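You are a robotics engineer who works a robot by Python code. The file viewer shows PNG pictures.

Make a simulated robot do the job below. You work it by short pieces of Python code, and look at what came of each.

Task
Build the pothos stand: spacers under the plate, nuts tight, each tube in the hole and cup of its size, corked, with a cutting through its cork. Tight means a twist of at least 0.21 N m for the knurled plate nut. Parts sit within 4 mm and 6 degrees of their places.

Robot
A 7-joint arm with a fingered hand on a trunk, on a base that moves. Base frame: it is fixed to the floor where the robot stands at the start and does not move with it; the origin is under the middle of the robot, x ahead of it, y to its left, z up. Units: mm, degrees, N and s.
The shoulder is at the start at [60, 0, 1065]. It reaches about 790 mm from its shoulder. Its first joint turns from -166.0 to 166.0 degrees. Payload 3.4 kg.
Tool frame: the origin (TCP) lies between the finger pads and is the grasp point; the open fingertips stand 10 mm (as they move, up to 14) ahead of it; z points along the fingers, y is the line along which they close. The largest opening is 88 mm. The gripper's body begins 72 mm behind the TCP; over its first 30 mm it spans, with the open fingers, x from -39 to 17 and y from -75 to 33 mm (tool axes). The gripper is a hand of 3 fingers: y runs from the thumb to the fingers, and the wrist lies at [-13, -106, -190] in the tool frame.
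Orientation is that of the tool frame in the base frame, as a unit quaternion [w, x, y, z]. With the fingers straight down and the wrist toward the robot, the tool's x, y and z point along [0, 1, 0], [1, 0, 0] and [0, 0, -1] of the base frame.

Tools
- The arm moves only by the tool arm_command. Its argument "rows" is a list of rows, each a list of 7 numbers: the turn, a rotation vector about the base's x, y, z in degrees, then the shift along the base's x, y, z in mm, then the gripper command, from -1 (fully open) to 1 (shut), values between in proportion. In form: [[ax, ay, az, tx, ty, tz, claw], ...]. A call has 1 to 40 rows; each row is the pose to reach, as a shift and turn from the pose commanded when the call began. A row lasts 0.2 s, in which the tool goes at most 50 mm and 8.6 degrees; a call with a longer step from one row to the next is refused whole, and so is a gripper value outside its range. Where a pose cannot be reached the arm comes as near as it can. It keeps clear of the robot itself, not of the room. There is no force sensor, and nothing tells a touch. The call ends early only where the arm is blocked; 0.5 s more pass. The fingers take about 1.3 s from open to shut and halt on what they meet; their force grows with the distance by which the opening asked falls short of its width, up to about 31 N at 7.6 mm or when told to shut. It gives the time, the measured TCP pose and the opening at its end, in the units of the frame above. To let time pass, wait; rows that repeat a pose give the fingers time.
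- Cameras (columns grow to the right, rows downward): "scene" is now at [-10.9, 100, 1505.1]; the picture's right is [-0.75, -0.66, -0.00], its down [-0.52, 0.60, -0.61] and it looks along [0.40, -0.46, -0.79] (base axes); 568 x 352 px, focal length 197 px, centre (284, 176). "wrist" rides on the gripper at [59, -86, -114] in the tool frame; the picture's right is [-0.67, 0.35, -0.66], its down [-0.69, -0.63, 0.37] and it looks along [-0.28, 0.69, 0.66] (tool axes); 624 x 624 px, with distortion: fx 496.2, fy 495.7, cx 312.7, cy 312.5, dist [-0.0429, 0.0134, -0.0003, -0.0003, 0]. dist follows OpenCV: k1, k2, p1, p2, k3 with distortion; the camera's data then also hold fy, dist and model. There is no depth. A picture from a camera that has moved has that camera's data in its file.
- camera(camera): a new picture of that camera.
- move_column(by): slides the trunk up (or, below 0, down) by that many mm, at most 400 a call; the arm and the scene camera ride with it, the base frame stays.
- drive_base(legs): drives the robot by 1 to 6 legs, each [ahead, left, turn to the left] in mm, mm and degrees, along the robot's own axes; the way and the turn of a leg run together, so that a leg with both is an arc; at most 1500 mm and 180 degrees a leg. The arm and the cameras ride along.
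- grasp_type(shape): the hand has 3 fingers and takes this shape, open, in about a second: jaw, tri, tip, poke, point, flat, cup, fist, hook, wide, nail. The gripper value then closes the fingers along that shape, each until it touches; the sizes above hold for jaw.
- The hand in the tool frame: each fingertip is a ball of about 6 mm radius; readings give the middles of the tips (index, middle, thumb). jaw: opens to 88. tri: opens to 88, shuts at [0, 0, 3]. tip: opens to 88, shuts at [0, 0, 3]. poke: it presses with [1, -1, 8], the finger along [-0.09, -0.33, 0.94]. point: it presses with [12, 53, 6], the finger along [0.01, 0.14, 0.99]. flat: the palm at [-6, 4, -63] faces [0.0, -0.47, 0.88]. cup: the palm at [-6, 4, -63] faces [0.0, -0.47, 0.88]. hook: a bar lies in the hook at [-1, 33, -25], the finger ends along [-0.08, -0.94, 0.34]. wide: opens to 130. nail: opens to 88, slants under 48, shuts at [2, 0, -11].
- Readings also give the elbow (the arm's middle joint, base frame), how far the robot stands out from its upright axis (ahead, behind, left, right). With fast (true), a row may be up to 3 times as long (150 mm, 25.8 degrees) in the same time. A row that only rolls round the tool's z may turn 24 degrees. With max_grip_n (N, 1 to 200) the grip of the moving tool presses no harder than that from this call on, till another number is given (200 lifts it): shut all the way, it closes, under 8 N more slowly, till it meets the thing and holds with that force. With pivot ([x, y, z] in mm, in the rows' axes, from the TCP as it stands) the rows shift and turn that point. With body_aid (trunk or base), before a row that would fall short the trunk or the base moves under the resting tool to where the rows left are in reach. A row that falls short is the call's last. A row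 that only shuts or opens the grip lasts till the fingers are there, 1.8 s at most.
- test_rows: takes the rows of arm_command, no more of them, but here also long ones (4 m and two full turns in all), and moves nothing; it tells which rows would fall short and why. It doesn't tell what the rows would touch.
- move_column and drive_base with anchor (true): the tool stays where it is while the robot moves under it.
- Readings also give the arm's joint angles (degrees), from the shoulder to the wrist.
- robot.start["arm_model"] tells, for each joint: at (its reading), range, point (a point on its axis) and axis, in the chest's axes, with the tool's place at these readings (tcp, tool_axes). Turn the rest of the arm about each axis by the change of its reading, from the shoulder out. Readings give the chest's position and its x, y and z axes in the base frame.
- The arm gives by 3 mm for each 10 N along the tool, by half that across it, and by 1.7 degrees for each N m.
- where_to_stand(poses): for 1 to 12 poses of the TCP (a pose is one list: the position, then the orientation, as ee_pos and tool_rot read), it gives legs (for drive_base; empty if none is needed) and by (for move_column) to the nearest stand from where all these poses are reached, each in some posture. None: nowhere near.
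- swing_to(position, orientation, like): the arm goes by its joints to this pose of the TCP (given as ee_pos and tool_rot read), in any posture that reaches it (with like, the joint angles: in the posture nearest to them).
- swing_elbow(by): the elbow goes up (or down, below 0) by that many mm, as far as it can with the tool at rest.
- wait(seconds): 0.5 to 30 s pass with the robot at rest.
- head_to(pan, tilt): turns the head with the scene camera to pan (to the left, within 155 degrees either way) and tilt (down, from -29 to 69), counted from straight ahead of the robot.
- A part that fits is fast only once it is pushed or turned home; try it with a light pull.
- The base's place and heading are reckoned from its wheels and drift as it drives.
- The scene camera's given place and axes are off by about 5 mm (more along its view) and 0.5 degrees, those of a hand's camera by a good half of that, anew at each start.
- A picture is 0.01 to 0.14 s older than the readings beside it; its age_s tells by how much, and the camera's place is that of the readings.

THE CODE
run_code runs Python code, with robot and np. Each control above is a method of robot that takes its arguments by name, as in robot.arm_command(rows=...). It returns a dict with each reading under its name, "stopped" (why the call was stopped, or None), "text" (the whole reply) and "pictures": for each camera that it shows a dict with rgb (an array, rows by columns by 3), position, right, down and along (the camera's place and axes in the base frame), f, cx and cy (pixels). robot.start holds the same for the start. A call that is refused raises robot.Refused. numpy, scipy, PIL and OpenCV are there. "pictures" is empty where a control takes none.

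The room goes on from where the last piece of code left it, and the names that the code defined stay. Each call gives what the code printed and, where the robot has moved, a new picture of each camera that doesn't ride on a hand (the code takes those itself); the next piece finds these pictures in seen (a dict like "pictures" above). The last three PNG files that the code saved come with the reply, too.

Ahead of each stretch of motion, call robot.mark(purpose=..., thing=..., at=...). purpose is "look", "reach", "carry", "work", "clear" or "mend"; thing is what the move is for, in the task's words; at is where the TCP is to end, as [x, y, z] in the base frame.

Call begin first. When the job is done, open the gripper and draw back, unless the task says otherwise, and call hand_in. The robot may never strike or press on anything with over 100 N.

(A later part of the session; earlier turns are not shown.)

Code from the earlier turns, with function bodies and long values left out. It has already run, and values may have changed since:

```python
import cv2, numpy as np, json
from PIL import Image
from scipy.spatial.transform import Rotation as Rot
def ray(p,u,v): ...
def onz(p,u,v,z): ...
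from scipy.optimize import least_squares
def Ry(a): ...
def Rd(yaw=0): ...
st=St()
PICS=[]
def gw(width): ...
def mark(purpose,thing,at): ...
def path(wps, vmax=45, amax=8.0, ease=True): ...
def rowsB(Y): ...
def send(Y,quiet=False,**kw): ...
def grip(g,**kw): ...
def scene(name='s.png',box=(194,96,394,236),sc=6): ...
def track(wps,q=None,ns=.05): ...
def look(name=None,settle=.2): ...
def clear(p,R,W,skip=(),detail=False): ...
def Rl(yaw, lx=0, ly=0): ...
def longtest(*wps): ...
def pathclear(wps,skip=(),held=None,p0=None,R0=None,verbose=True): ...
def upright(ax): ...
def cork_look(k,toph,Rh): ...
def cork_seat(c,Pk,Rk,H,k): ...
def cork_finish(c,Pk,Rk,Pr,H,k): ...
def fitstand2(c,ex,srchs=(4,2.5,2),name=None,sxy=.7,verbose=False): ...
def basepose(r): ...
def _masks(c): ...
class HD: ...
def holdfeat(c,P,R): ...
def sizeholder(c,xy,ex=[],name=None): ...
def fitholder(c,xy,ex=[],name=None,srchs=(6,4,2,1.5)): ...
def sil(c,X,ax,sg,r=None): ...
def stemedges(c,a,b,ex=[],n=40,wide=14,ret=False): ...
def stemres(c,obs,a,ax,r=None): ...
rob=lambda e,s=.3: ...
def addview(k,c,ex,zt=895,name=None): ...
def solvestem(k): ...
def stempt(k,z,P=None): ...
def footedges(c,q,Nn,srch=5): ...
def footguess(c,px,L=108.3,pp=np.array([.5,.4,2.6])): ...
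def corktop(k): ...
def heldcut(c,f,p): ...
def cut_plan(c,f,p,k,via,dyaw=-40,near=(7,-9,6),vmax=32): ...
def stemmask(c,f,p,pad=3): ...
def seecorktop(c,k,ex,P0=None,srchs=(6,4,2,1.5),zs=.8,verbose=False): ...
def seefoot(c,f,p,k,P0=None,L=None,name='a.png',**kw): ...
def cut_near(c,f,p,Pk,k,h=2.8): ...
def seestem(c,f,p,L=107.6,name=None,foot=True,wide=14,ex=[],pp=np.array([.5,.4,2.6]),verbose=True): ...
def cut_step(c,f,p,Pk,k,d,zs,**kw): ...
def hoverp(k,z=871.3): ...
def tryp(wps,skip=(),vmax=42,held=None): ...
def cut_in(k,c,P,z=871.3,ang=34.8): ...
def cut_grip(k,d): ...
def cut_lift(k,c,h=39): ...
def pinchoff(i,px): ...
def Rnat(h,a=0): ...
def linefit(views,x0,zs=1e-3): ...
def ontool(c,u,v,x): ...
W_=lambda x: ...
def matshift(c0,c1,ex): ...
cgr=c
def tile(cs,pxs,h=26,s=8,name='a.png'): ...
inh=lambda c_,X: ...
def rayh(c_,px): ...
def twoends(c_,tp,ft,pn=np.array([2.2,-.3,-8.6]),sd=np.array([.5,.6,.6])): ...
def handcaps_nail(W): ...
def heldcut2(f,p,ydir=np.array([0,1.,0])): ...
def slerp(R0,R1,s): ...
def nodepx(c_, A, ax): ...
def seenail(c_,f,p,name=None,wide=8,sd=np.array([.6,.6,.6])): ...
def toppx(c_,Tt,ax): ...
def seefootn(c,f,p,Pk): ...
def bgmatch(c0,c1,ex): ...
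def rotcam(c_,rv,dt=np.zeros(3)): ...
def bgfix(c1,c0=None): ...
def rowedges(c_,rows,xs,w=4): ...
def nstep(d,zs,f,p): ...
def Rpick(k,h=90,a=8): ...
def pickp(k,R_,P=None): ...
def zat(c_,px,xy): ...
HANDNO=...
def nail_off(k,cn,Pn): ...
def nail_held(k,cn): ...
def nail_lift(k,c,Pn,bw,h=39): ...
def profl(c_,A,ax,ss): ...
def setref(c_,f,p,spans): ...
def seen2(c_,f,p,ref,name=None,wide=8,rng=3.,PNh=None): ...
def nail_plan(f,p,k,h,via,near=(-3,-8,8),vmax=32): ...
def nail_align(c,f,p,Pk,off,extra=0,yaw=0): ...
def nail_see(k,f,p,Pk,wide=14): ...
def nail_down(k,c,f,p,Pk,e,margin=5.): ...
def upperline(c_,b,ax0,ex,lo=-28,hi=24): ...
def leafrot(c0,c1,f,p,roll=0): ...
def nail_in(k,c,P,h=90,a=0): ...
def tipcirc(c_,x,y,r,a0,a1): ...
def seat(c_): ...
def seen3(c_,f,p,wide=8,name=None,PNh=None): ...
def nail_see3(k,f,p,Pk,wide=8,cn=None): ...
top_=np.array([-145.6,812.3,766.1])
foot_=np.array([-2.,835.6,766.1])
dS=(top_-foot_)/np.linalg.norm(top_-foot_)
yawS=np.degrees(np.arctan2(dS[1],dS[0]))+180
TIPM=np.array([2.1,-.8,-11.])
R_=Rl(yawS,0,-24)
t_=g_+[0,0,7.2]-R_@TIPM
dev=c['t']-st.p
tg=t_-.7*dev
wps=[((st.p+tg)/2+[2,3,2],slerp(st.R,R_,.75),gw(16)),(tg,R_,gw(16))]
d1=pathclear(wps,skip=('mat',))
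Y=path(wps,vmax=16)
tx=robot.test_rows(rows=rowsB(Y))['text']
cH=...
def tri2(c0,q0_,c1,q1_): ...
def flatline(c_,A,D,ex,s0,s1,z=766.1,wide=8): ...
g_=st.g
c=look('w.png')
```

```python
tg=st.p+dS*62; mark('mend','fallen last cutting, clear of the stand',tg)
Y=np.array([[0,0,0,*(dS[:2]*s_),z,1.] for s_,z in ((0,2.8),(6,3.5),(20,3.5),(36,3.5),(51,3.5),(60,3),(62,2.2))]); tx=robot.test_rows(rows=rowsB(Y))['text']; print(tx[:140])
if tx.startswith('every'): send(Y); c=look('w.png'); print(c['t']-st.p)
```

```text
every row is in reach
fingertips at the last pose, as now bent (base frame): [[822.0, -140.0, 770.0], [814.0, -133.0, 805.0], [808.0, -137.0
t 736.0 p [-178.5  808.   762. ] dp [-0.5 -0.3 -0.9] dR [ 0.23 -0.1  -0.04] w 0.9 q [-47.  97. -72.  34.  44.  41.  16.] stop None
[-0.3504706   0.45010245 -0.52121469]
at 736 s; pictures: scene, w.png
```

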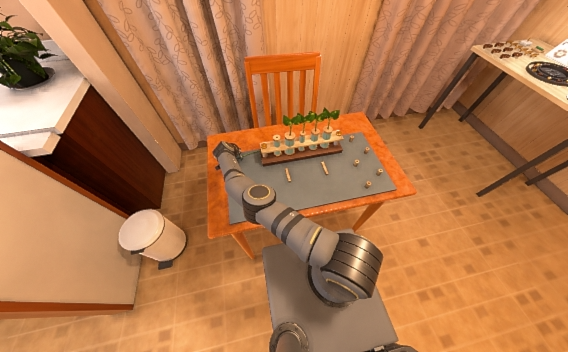

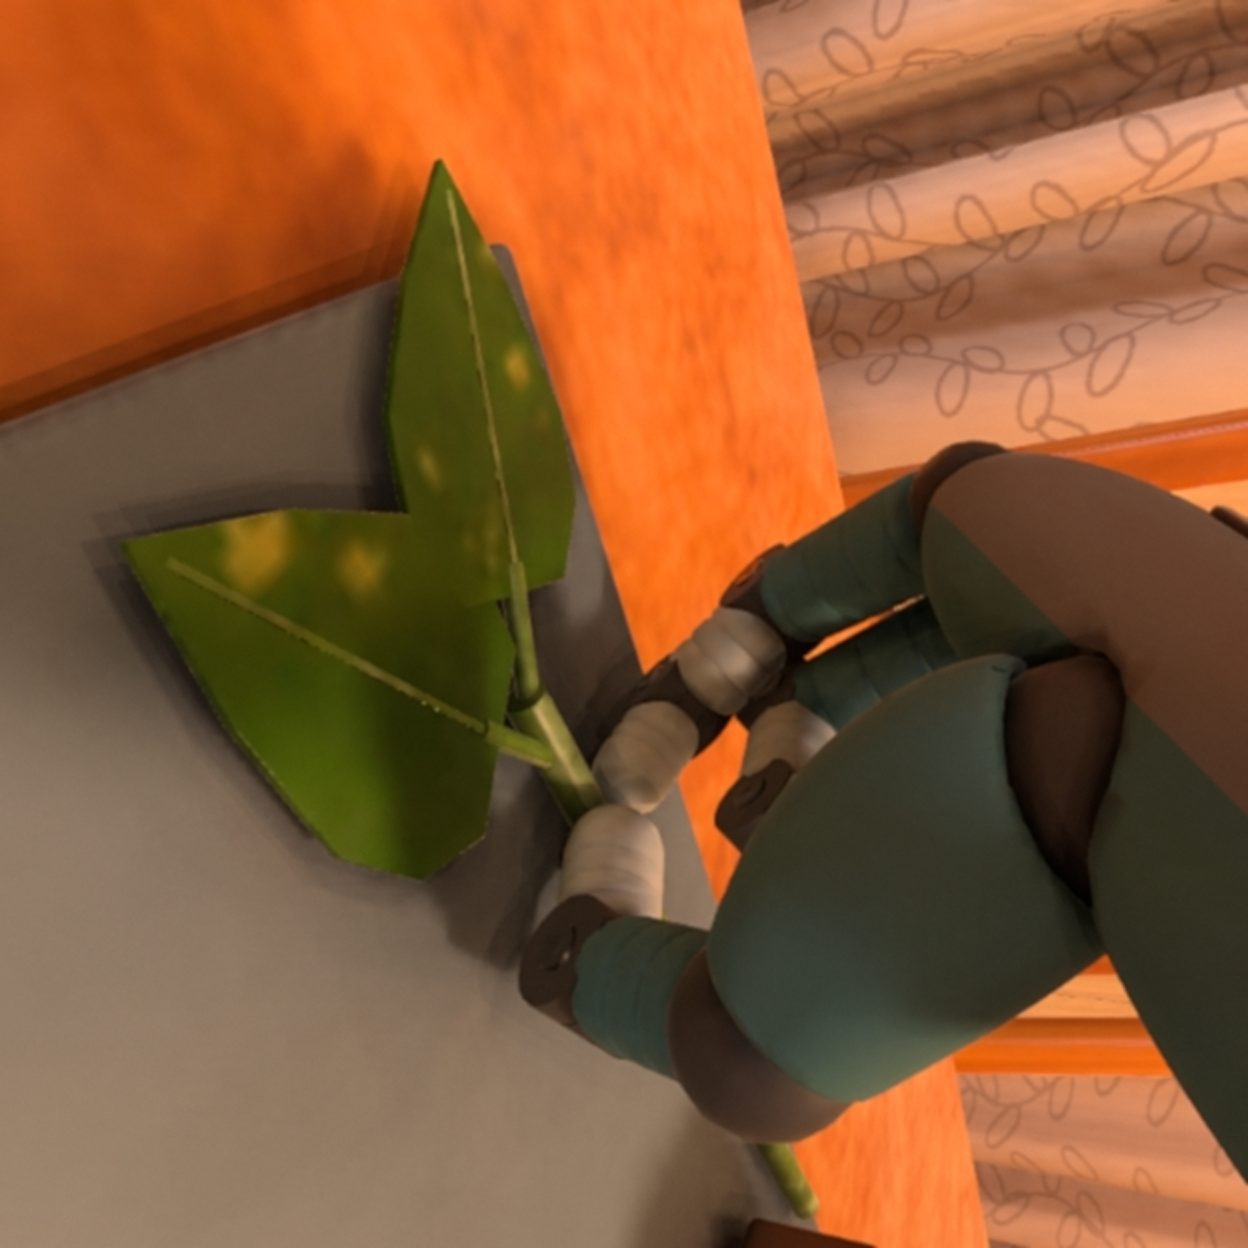

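```python
tp_=onz(c,265.5,352,766.3); ft_=onz(c,402.5,601.5,766.1); print(tp_,ft_,np.linalg.norm(tp_-ft_))
tm=c['t']+c['Rt']@TIPM; dS=(tp_-ft_)*[1,1,0]; dS/=np.linalg.norm(dS); yawS=np.degrees(np.arctan2(dS[1],dS[0]))+180; print(yawS,tm)
foot_=np.r_[tp_[:2],766.1]-dS*146.3
RL=Rd(yawS); g_=foot_+dS*109; tg=g_+[0,0,6.7]-RL@TIPM-.7*(c['t']-st.p); print(tg,clear(tg+[0,0,-5],RL,16,('mat',),True))
tm0=st.p+st.R@TIPM; tm1=tg+RL@TIPM
wps=[(tm0+(tm1-tm0)*w+[0,0,up]-slerp(st.R,RL,wr)@TIPM,slerp(st.R,RL,wr),gw(16)) for w,wr,up in ((.25,.2,2),(.65,.65,2),(1,1,0))]
d1=pathclear(wps,skip=('mat',)); Y=path(wps,vmax=12,amax=6.5); tx=robot.test_rows(rows=rowsB(Y))['text']; print(tx[:30],len(Y))
if d1>12 and tx.startswith('every'):
    mark('mend','fallen last cutting',tg); grip(gw(16)); cO=look(); send(Y); c=look('w.png'); print(c['t']-st.p)
    A2,D2,dq=flatline(c,foot_,dS,HANDNO,3,133)
```

```text
[-205.6178434  802.8154364  766.3      ] [-61.49304428 828.55906617 766.1       ] 146.4060524492679
10.12739097413774 [-184.57814991  806.90256219  771.56841871]
[-166.72706616  810.21589206  762.16485028] (22.9, 'nut-1', 'wrist')
hand (23.9, 'nut-1', 'wrist', [-167.0, 810.0, 762.0]) | held None
every row is in reach
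fingerti 5
t 737.5 p [-178.1  807.2  759. ] dp [-0.1 -1.1 -3.9] dR [ 0.08 -0.14 -0.07] w 18.7 q [-48.  98. -72.  34.  44.  40.  16.] stop None
t 739.0 p [-167.6  809.7  758.6] dp [-0.9 -0.5 -3.6] dR [ 0.1  -0.05 -0.14] w 17.3 q [-41.  81. -45.  55.  68.  26. -22.] stop None
[-0.34665133  0.4063408  -2.14137638]
stem-tipmid [-0.01  0.03 -4.92] lateral 0.02 L 109.1 [43, 21]
at 739 s; pictures: scene, w.png
```

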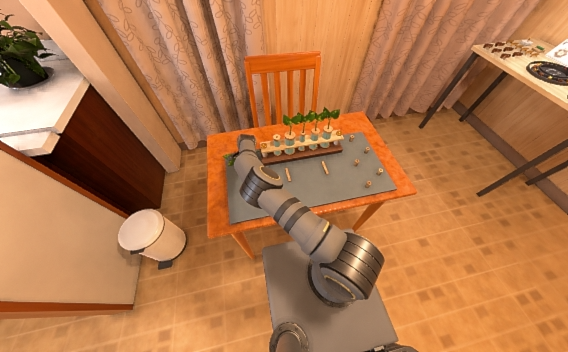

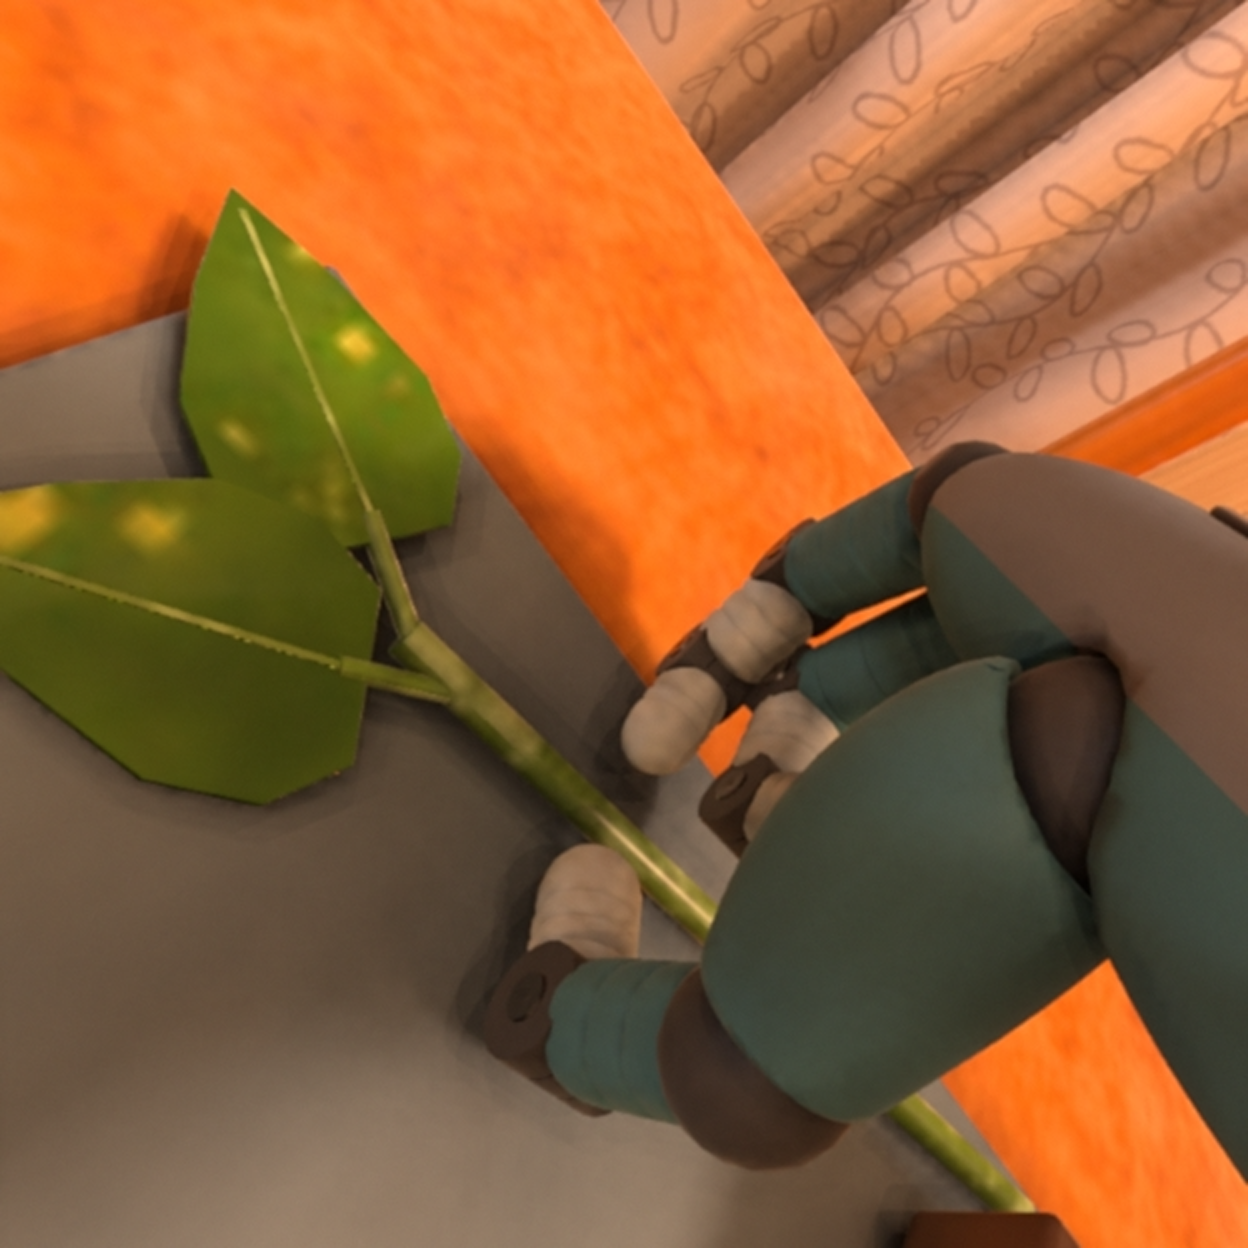

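```python
cP=c; g_=st.g
send(np.array([[0,0,0,0,0,-2,g_],[0,0,0,0,0,-3.5,g_],[0,0,0,0,0,-3.5,1.]]),max_grip_n=5); c=look('w.png'); print(c['t']-st.p); seat(c); seat(cgr); cG5=c
tile([cP,c],[[(203,320),(203,315)],[(505,598),(505,598)]])
```

```text
t 741.4 p [-166.5  810.5  756.3] dp [ 0.2  0.3 -2.4] dR [ 0.    0.   -0.14] w 2.1 q [-41.  81. -45.  54.  68.  26. -22.] stop None
[ 0.4896436   0.21634073 -1.30049706]
294 thumb [304.7 426.6] index [316.7 384.5] off 1.0 px dist thumb,index 11.1 -27.6
245 thumb [303.3 425. ] index [316.6 383.7] off 0.06 px dist thumb,index 14.5 -25.2
at 741 s; pictures: scene, w.png, a.png
```

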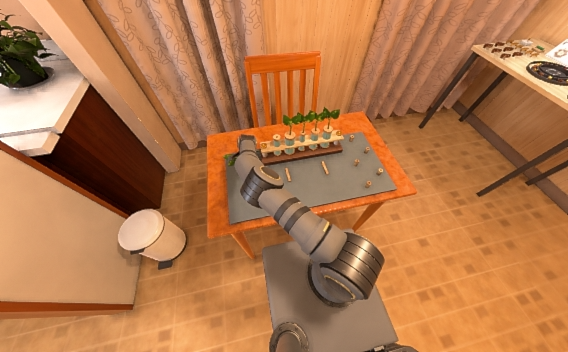

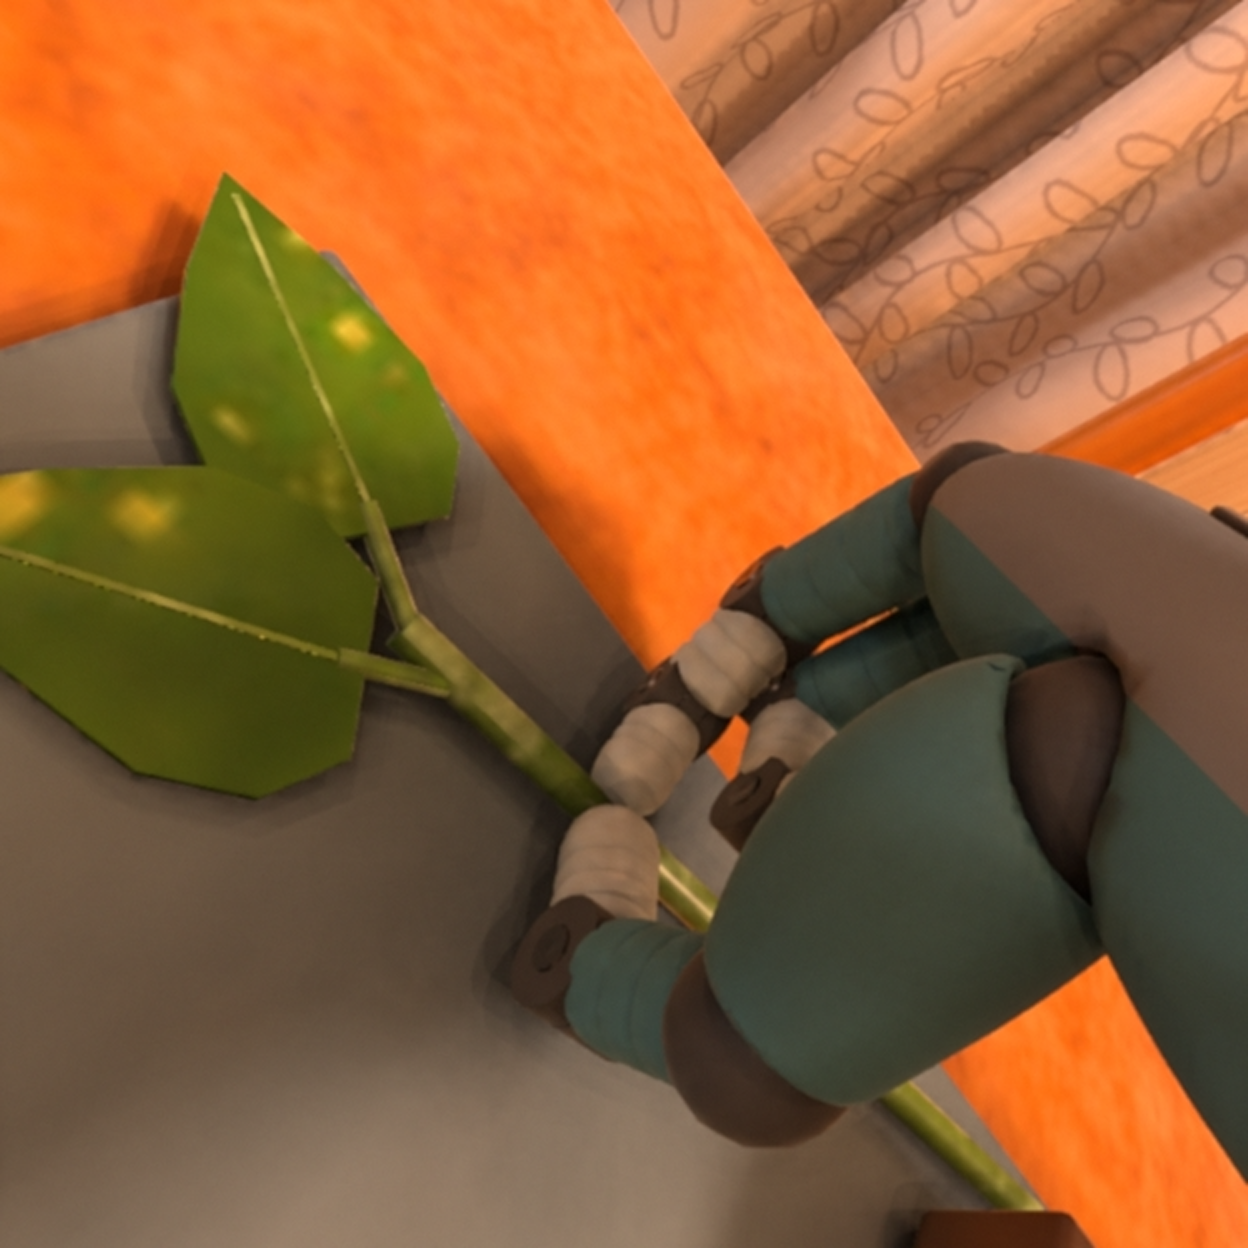

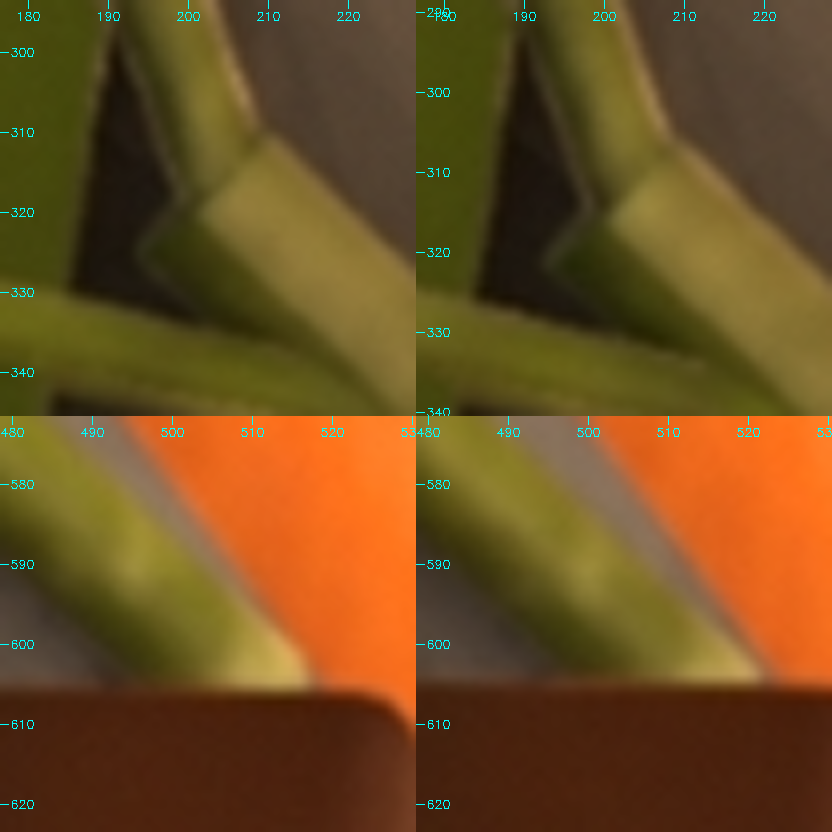

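```python
PN5=np.array([2.1,-1.4,-8.6]); o_,d_=rayh(cG5,(201.8,313.7)); T5=o_+d_*((-8.6-o_[2])/d_[2]); Ls=146.5-(T5[0]-2.1); print(T5,Ls)
mark('mend','fallen last cutting',st.p+[0,0,32]); send(np.array([[0,0,0,0,0,z,1.] for z in (4,12,20,27,32)])); c=look('w.png'); seat(c)
```

```text
[41.69365349 -1.81791159 -8.6       ] 106.906346513293
t 742.8 p [-166.1  810.   788. ] dp [ 0.6 -0.2 -2.7] dR [ 0.1  -0.05 -0.14] w 1.4 q [-42.  77. -46.  58.  66.  28. -22.] stop None
295 thumb [305.  427.6] index [315.6 386.2] off 1.6 px dist thumb,index 10.6 -28.8
at 743 s; pictures: scene, w.png
```

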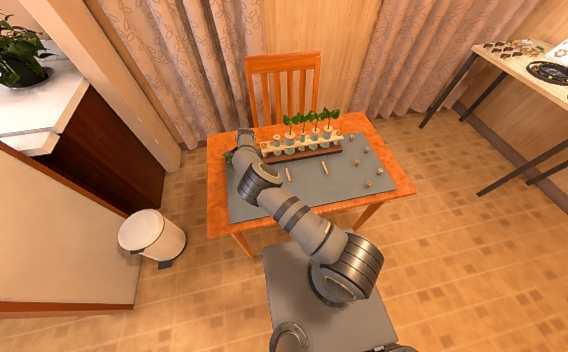

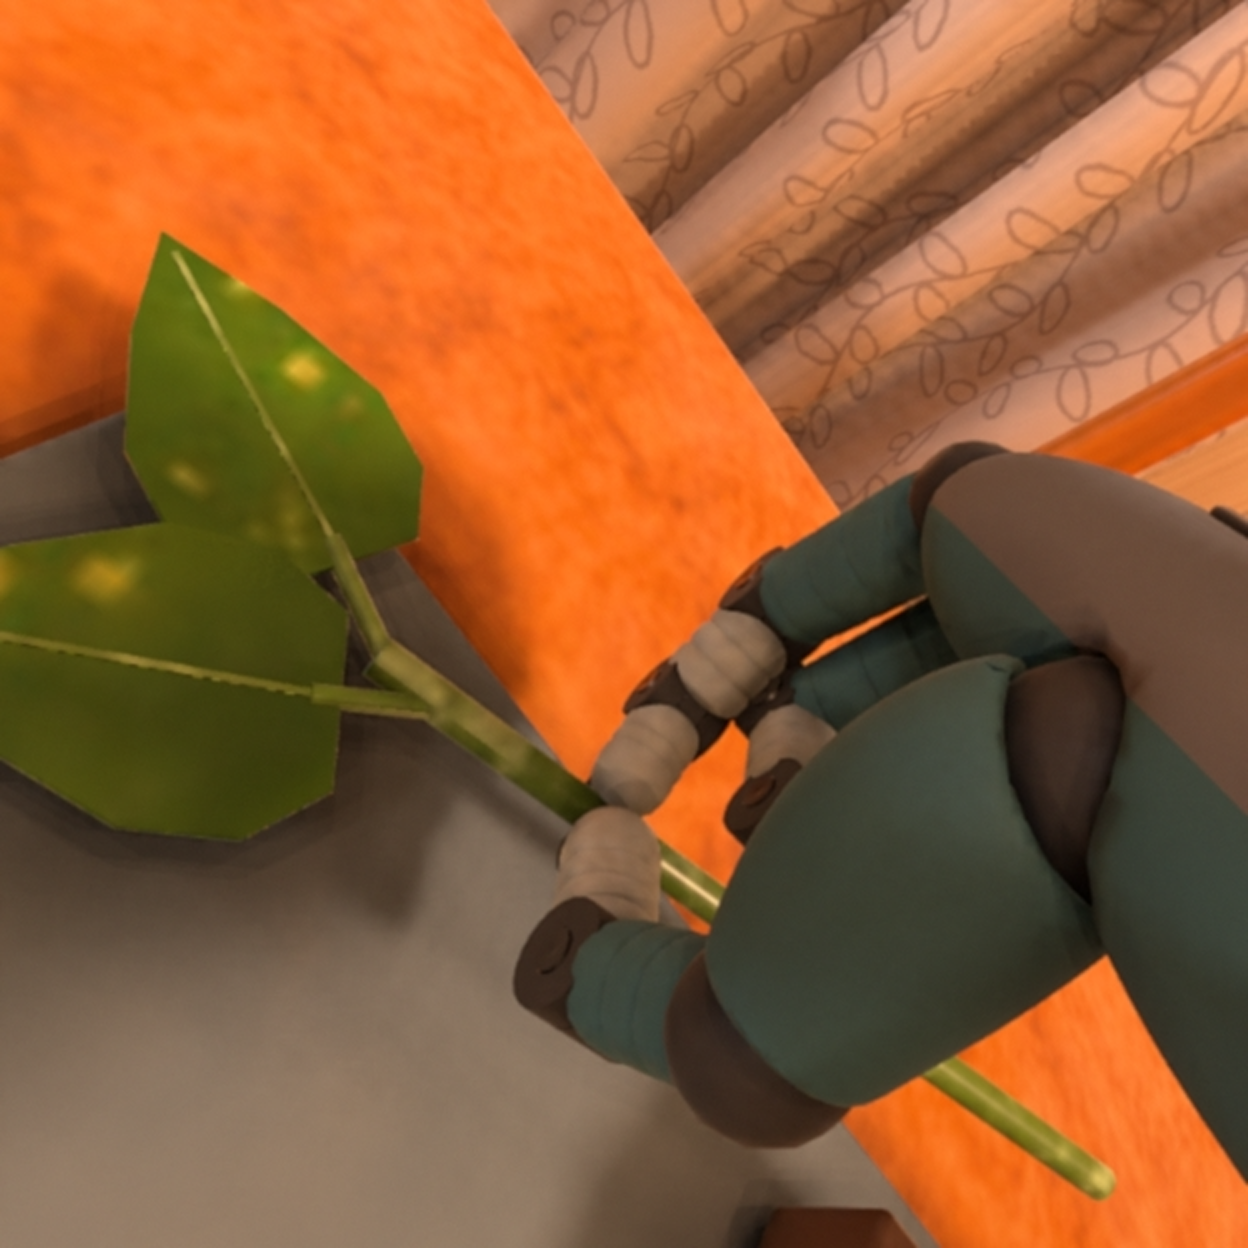

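```python
ids=[246,271,252,275,294,295,282,284]; tl=[]
for i_ in ids:
    im=PICS[i_]['rgb'][365:465,250:350].astype(float); im=(255*(im/im.max())**.6).astype(np.uint8); im=np.ascontiguousarray(cv2.resize(im,None,fx=3.6,fy=3.6,interpolation=cv2.INTER_CUBIC)); cv2.putText(im,str(i_),(5,20),0,.7,(0,0,255),2); tl.append(im)
Image.fromarray(np.vstack([np.hstack(tl[:4]),np.hstack(tl[4:])])).save('s.png')
P5=np.array([2.1,-2.0,-8.2]); f,p=seen3(c,footguess(c,(548.5,590.5),Ls,P5),P5,name='a.png'); print('angle about y',np.degrees(np.arcsin((f-p)[2]/Ls)).round(2)); cL5=c
ref=setref(c,f,p,[(1.5,30),(117,143)])
fa=p+Ry(8).T@(f-p); ax=(p-fa)/np.linalg.norm(p-fa); R0_=Rnat(78,0); Rn=upright(R0_@ax)@R0_; t=corktop(2)-Rn@fa; hc=heldcut2(f,p); print(t,np.degrees(Rot.from_matrix(Rn@st.R.T).magnitude()))
cands=[[(st.p+[-6,-4,40],slerp(st.R,Rn,.04)),((-165,775,915),slerp(st.R,Rn,.22)),((-125,745,990),slerp(st.R,Rn,.58)),(t+[-35,-22,24],slerp(st.R,Rn,.92)),(t+[-4,-6,9],Rn)]]
for wps in cands:
    Y=tryp(wps,held=hc,vmax=34); pathclear(wps[:-1],held=hc); pathclear(wps[:-1],held=heldcut2(fa,p)); print(track(wps)[::3].round(0))
print(longtest((t,Rn),(t+[0,0,-82],Rn))); print([(dz,clear(t+[0,0,-dz],Rn,2,(),True)) for dz in (0,40,75,80)])
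```

```text
pic 295 foot [-103.76    2.44  -22.42] pinch [ 2.1  -2.08 -8.19] r 2.81 px [549.4 591.4] tilt [-55.43 -12.34] edge 32.1 [61, 63]
angle about y -7.65
[  -4.2349573   772.56834522 1002.70747832] 142.10200741667643
hand (20.0, 'pl5', 'mprox', [-8.0, 767.0, 1012.0]) | held (6.8, 'k2', [-8.0, 767.0, 1012.0])
20 every row is in reach fingertips at the last pose, as now bent (base frame): [[698.0, -284.0, 1009.0], [675.0, -259.0, 990.0], [706.0, -272.0, 1009.0]]
 q [-72.  87. -68.  89. 134. -47.  56.   0.] elbow max 116.0
hand (38.8, 'nut-1', 'wrist', [-169.0, 810.0, 799.0]) | held (17.0, 'plate', [-172.0, 803.0, 844.0])
hand (38.8, 'nut-1', 'wrist', [-169.0, 810.0, 799.0]) | held (22.1, 'plate', [-173.0, 807.0, 826.0])
[[-44.  72. -45.  63.  68.  25. -24.   0.]
 [-58.  54. -49.  93. 125.  14. -70.   0.]
 [-82.  71. -74. 109. 161.  24. -63.   0.]
 [-94. 100. -86. 115. 163.  19. -18.   0.]
 [-96. 107. -86. 113. 155.   0.  14.   0.]
 [-90.  98. -80. 106. 142. -22.  38.   0.]
 [-75.  88. -71.  91. 137. -44.  54.   0.]]
every row is in reach
[(0, (13.0, 'pl5', 'mprox')), (40, (10.3, 'pl5', 'itip')), (75, (8.9, 'k2', 'mmid')), (80, (4.0, 'k2', 'mmid'))]
at 743 s; pictures: scene, s.png, a.png
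```

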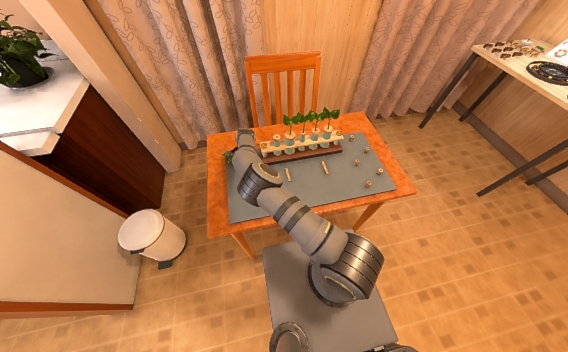

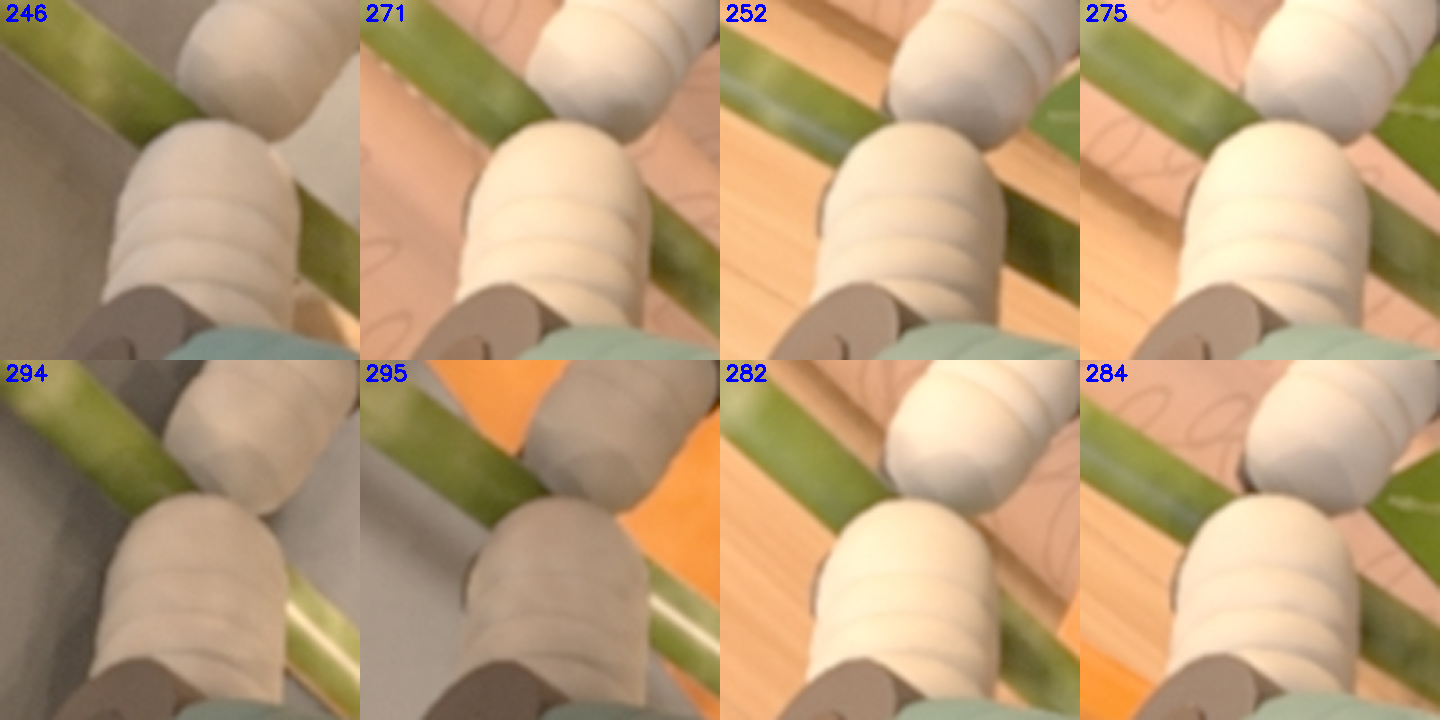

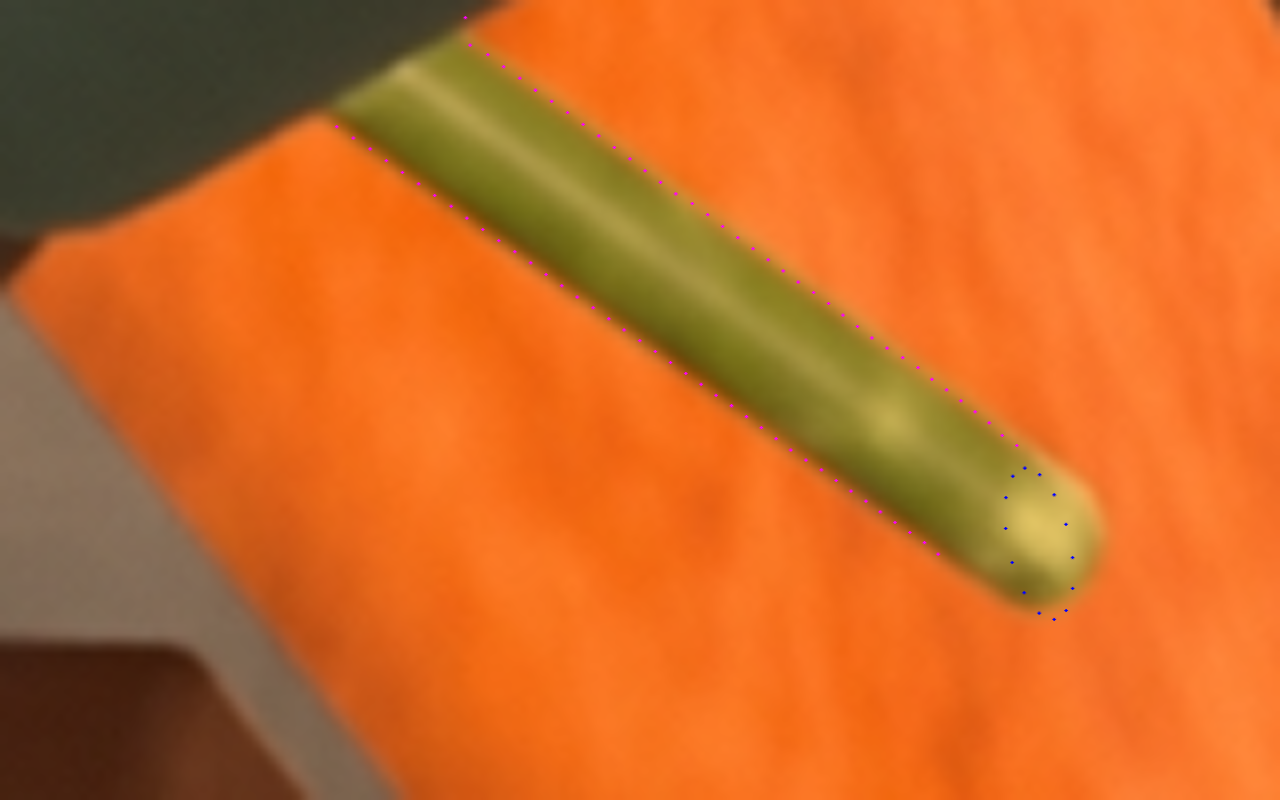

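```python
import inspect
tx=robot.test_rows(rows=rowsB(Y))['text']; print(tx[:300])
assert tx.startswith('every')
mark('mend','last cutting to the cork of the leftmost tube',t)
r=send(Y); print(r['text'][:900])
c=look('w.png'); seat(c)
```

```text
every row is in reach
fingertips at the last pose, as now bent (base frame): [[698.0, -284.0, 1009.0], [675.0, -259.0, 990.0], [706.0, -272.0, 1009.0]]
t 747.4 p [  -8.7  766.6 1008.7] dp [-0.5  0.  -3. ] dR [ 0.1   0.15 -0.22] w 0.2 q [-75.  98. -78.  88. 155. -42.  45.] stop None
clock: 747.4
ee_pos: [711.2, -286.3, 1008.7]
tool_rot: [0.223, 0.571, -0.196, 0.765]
grip_width: 0.2
shape: nail
fingertips: [[4.7, 1.4, -10.7], [-7.1, -1.2, -48.1], [2.0, -5.9, -11.7]]
joint angles: [-74.8, 97.6, -77.6, 87.8, 154.7, -41.7, 44.9]
elbow: [363.4, 66.9, 1026.2]
joints allow a turn about the tool's z of: [120.0, -40.0]
trunk travel left (down, up): [-538.0, 52.0]
robot x, y, heading: [125.7, -93.7, -23.3]
stands out: [617.0, 270.0, 303.0, 279.0]
chest position: [123.2, -91.0, 1064.5]
chest axes: [[0.9175, -0.3978, 0.0002], [0.3978, 0.9175, -0.0012], [0.0003, 0.0011, 1.0]]
head pan, tilt: [-12.0, 55.9]
296 thumb [307.8 421.2] index [315.9 384.9] off 5.01 px dist thumb,index -7.9 -43.3
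at 747 s; pictures: scene, w.png
```

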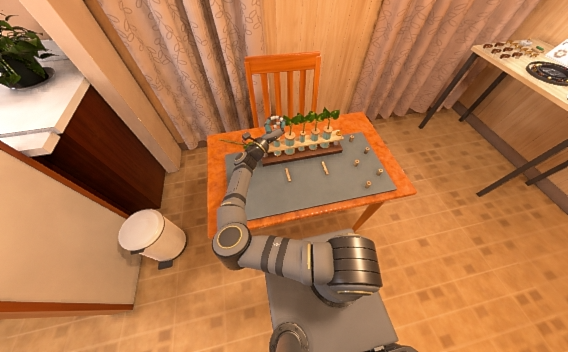

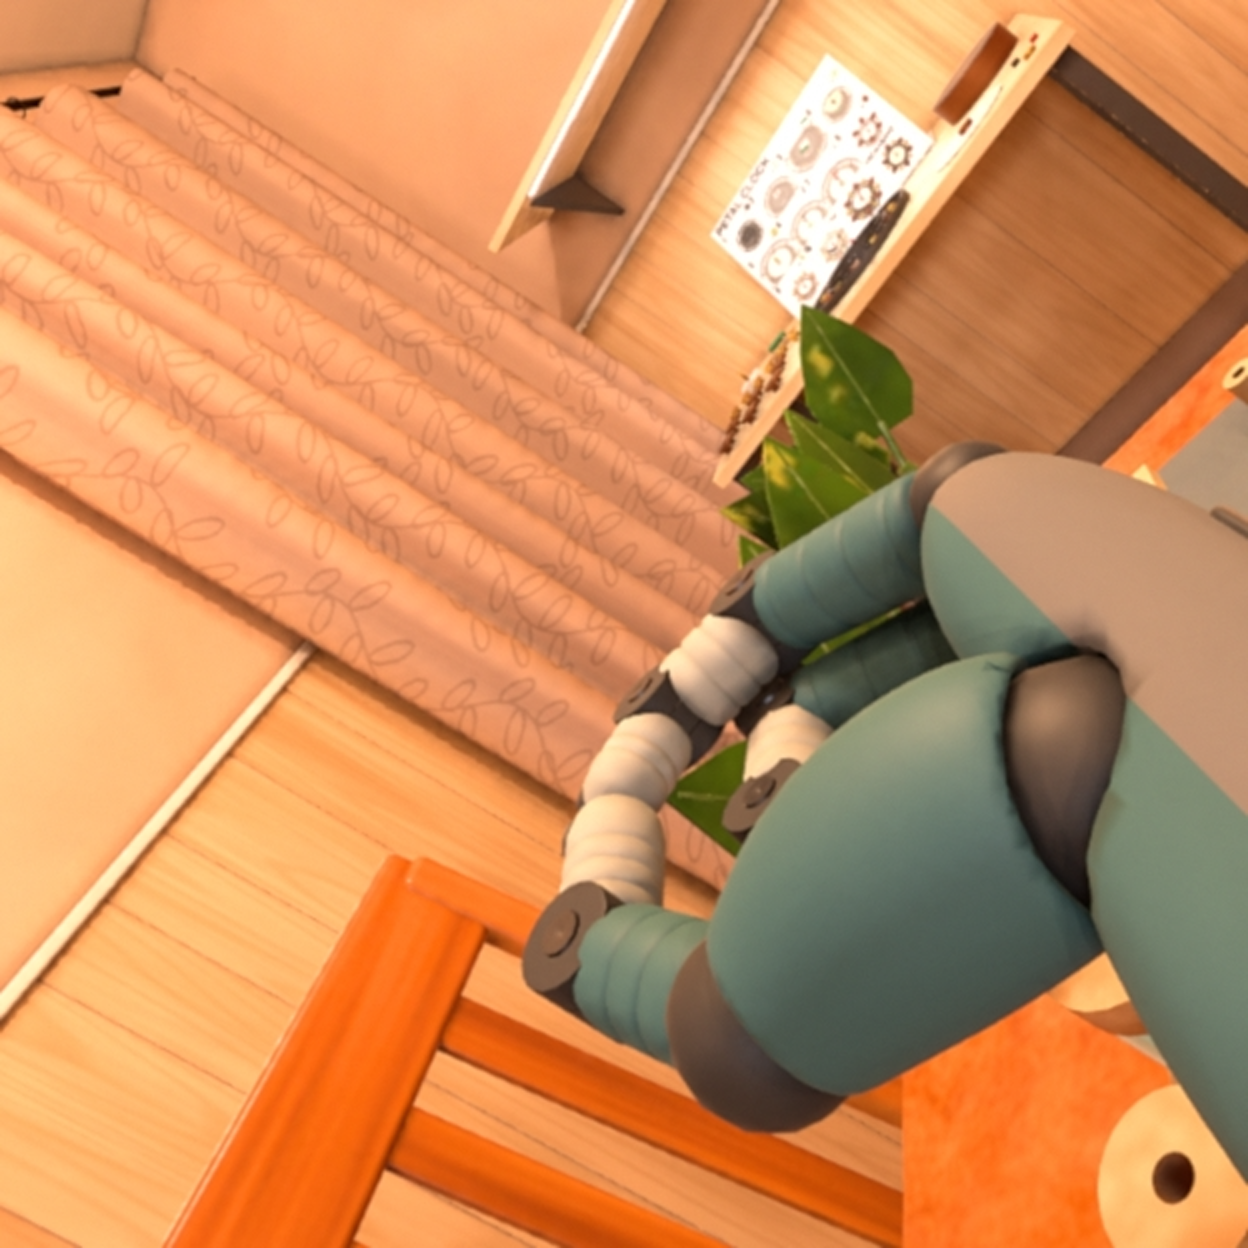

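```python
sc_=scene('s.png',(200,100,360,200),8)
```

```text
at 747 s; pictures: s.png
```

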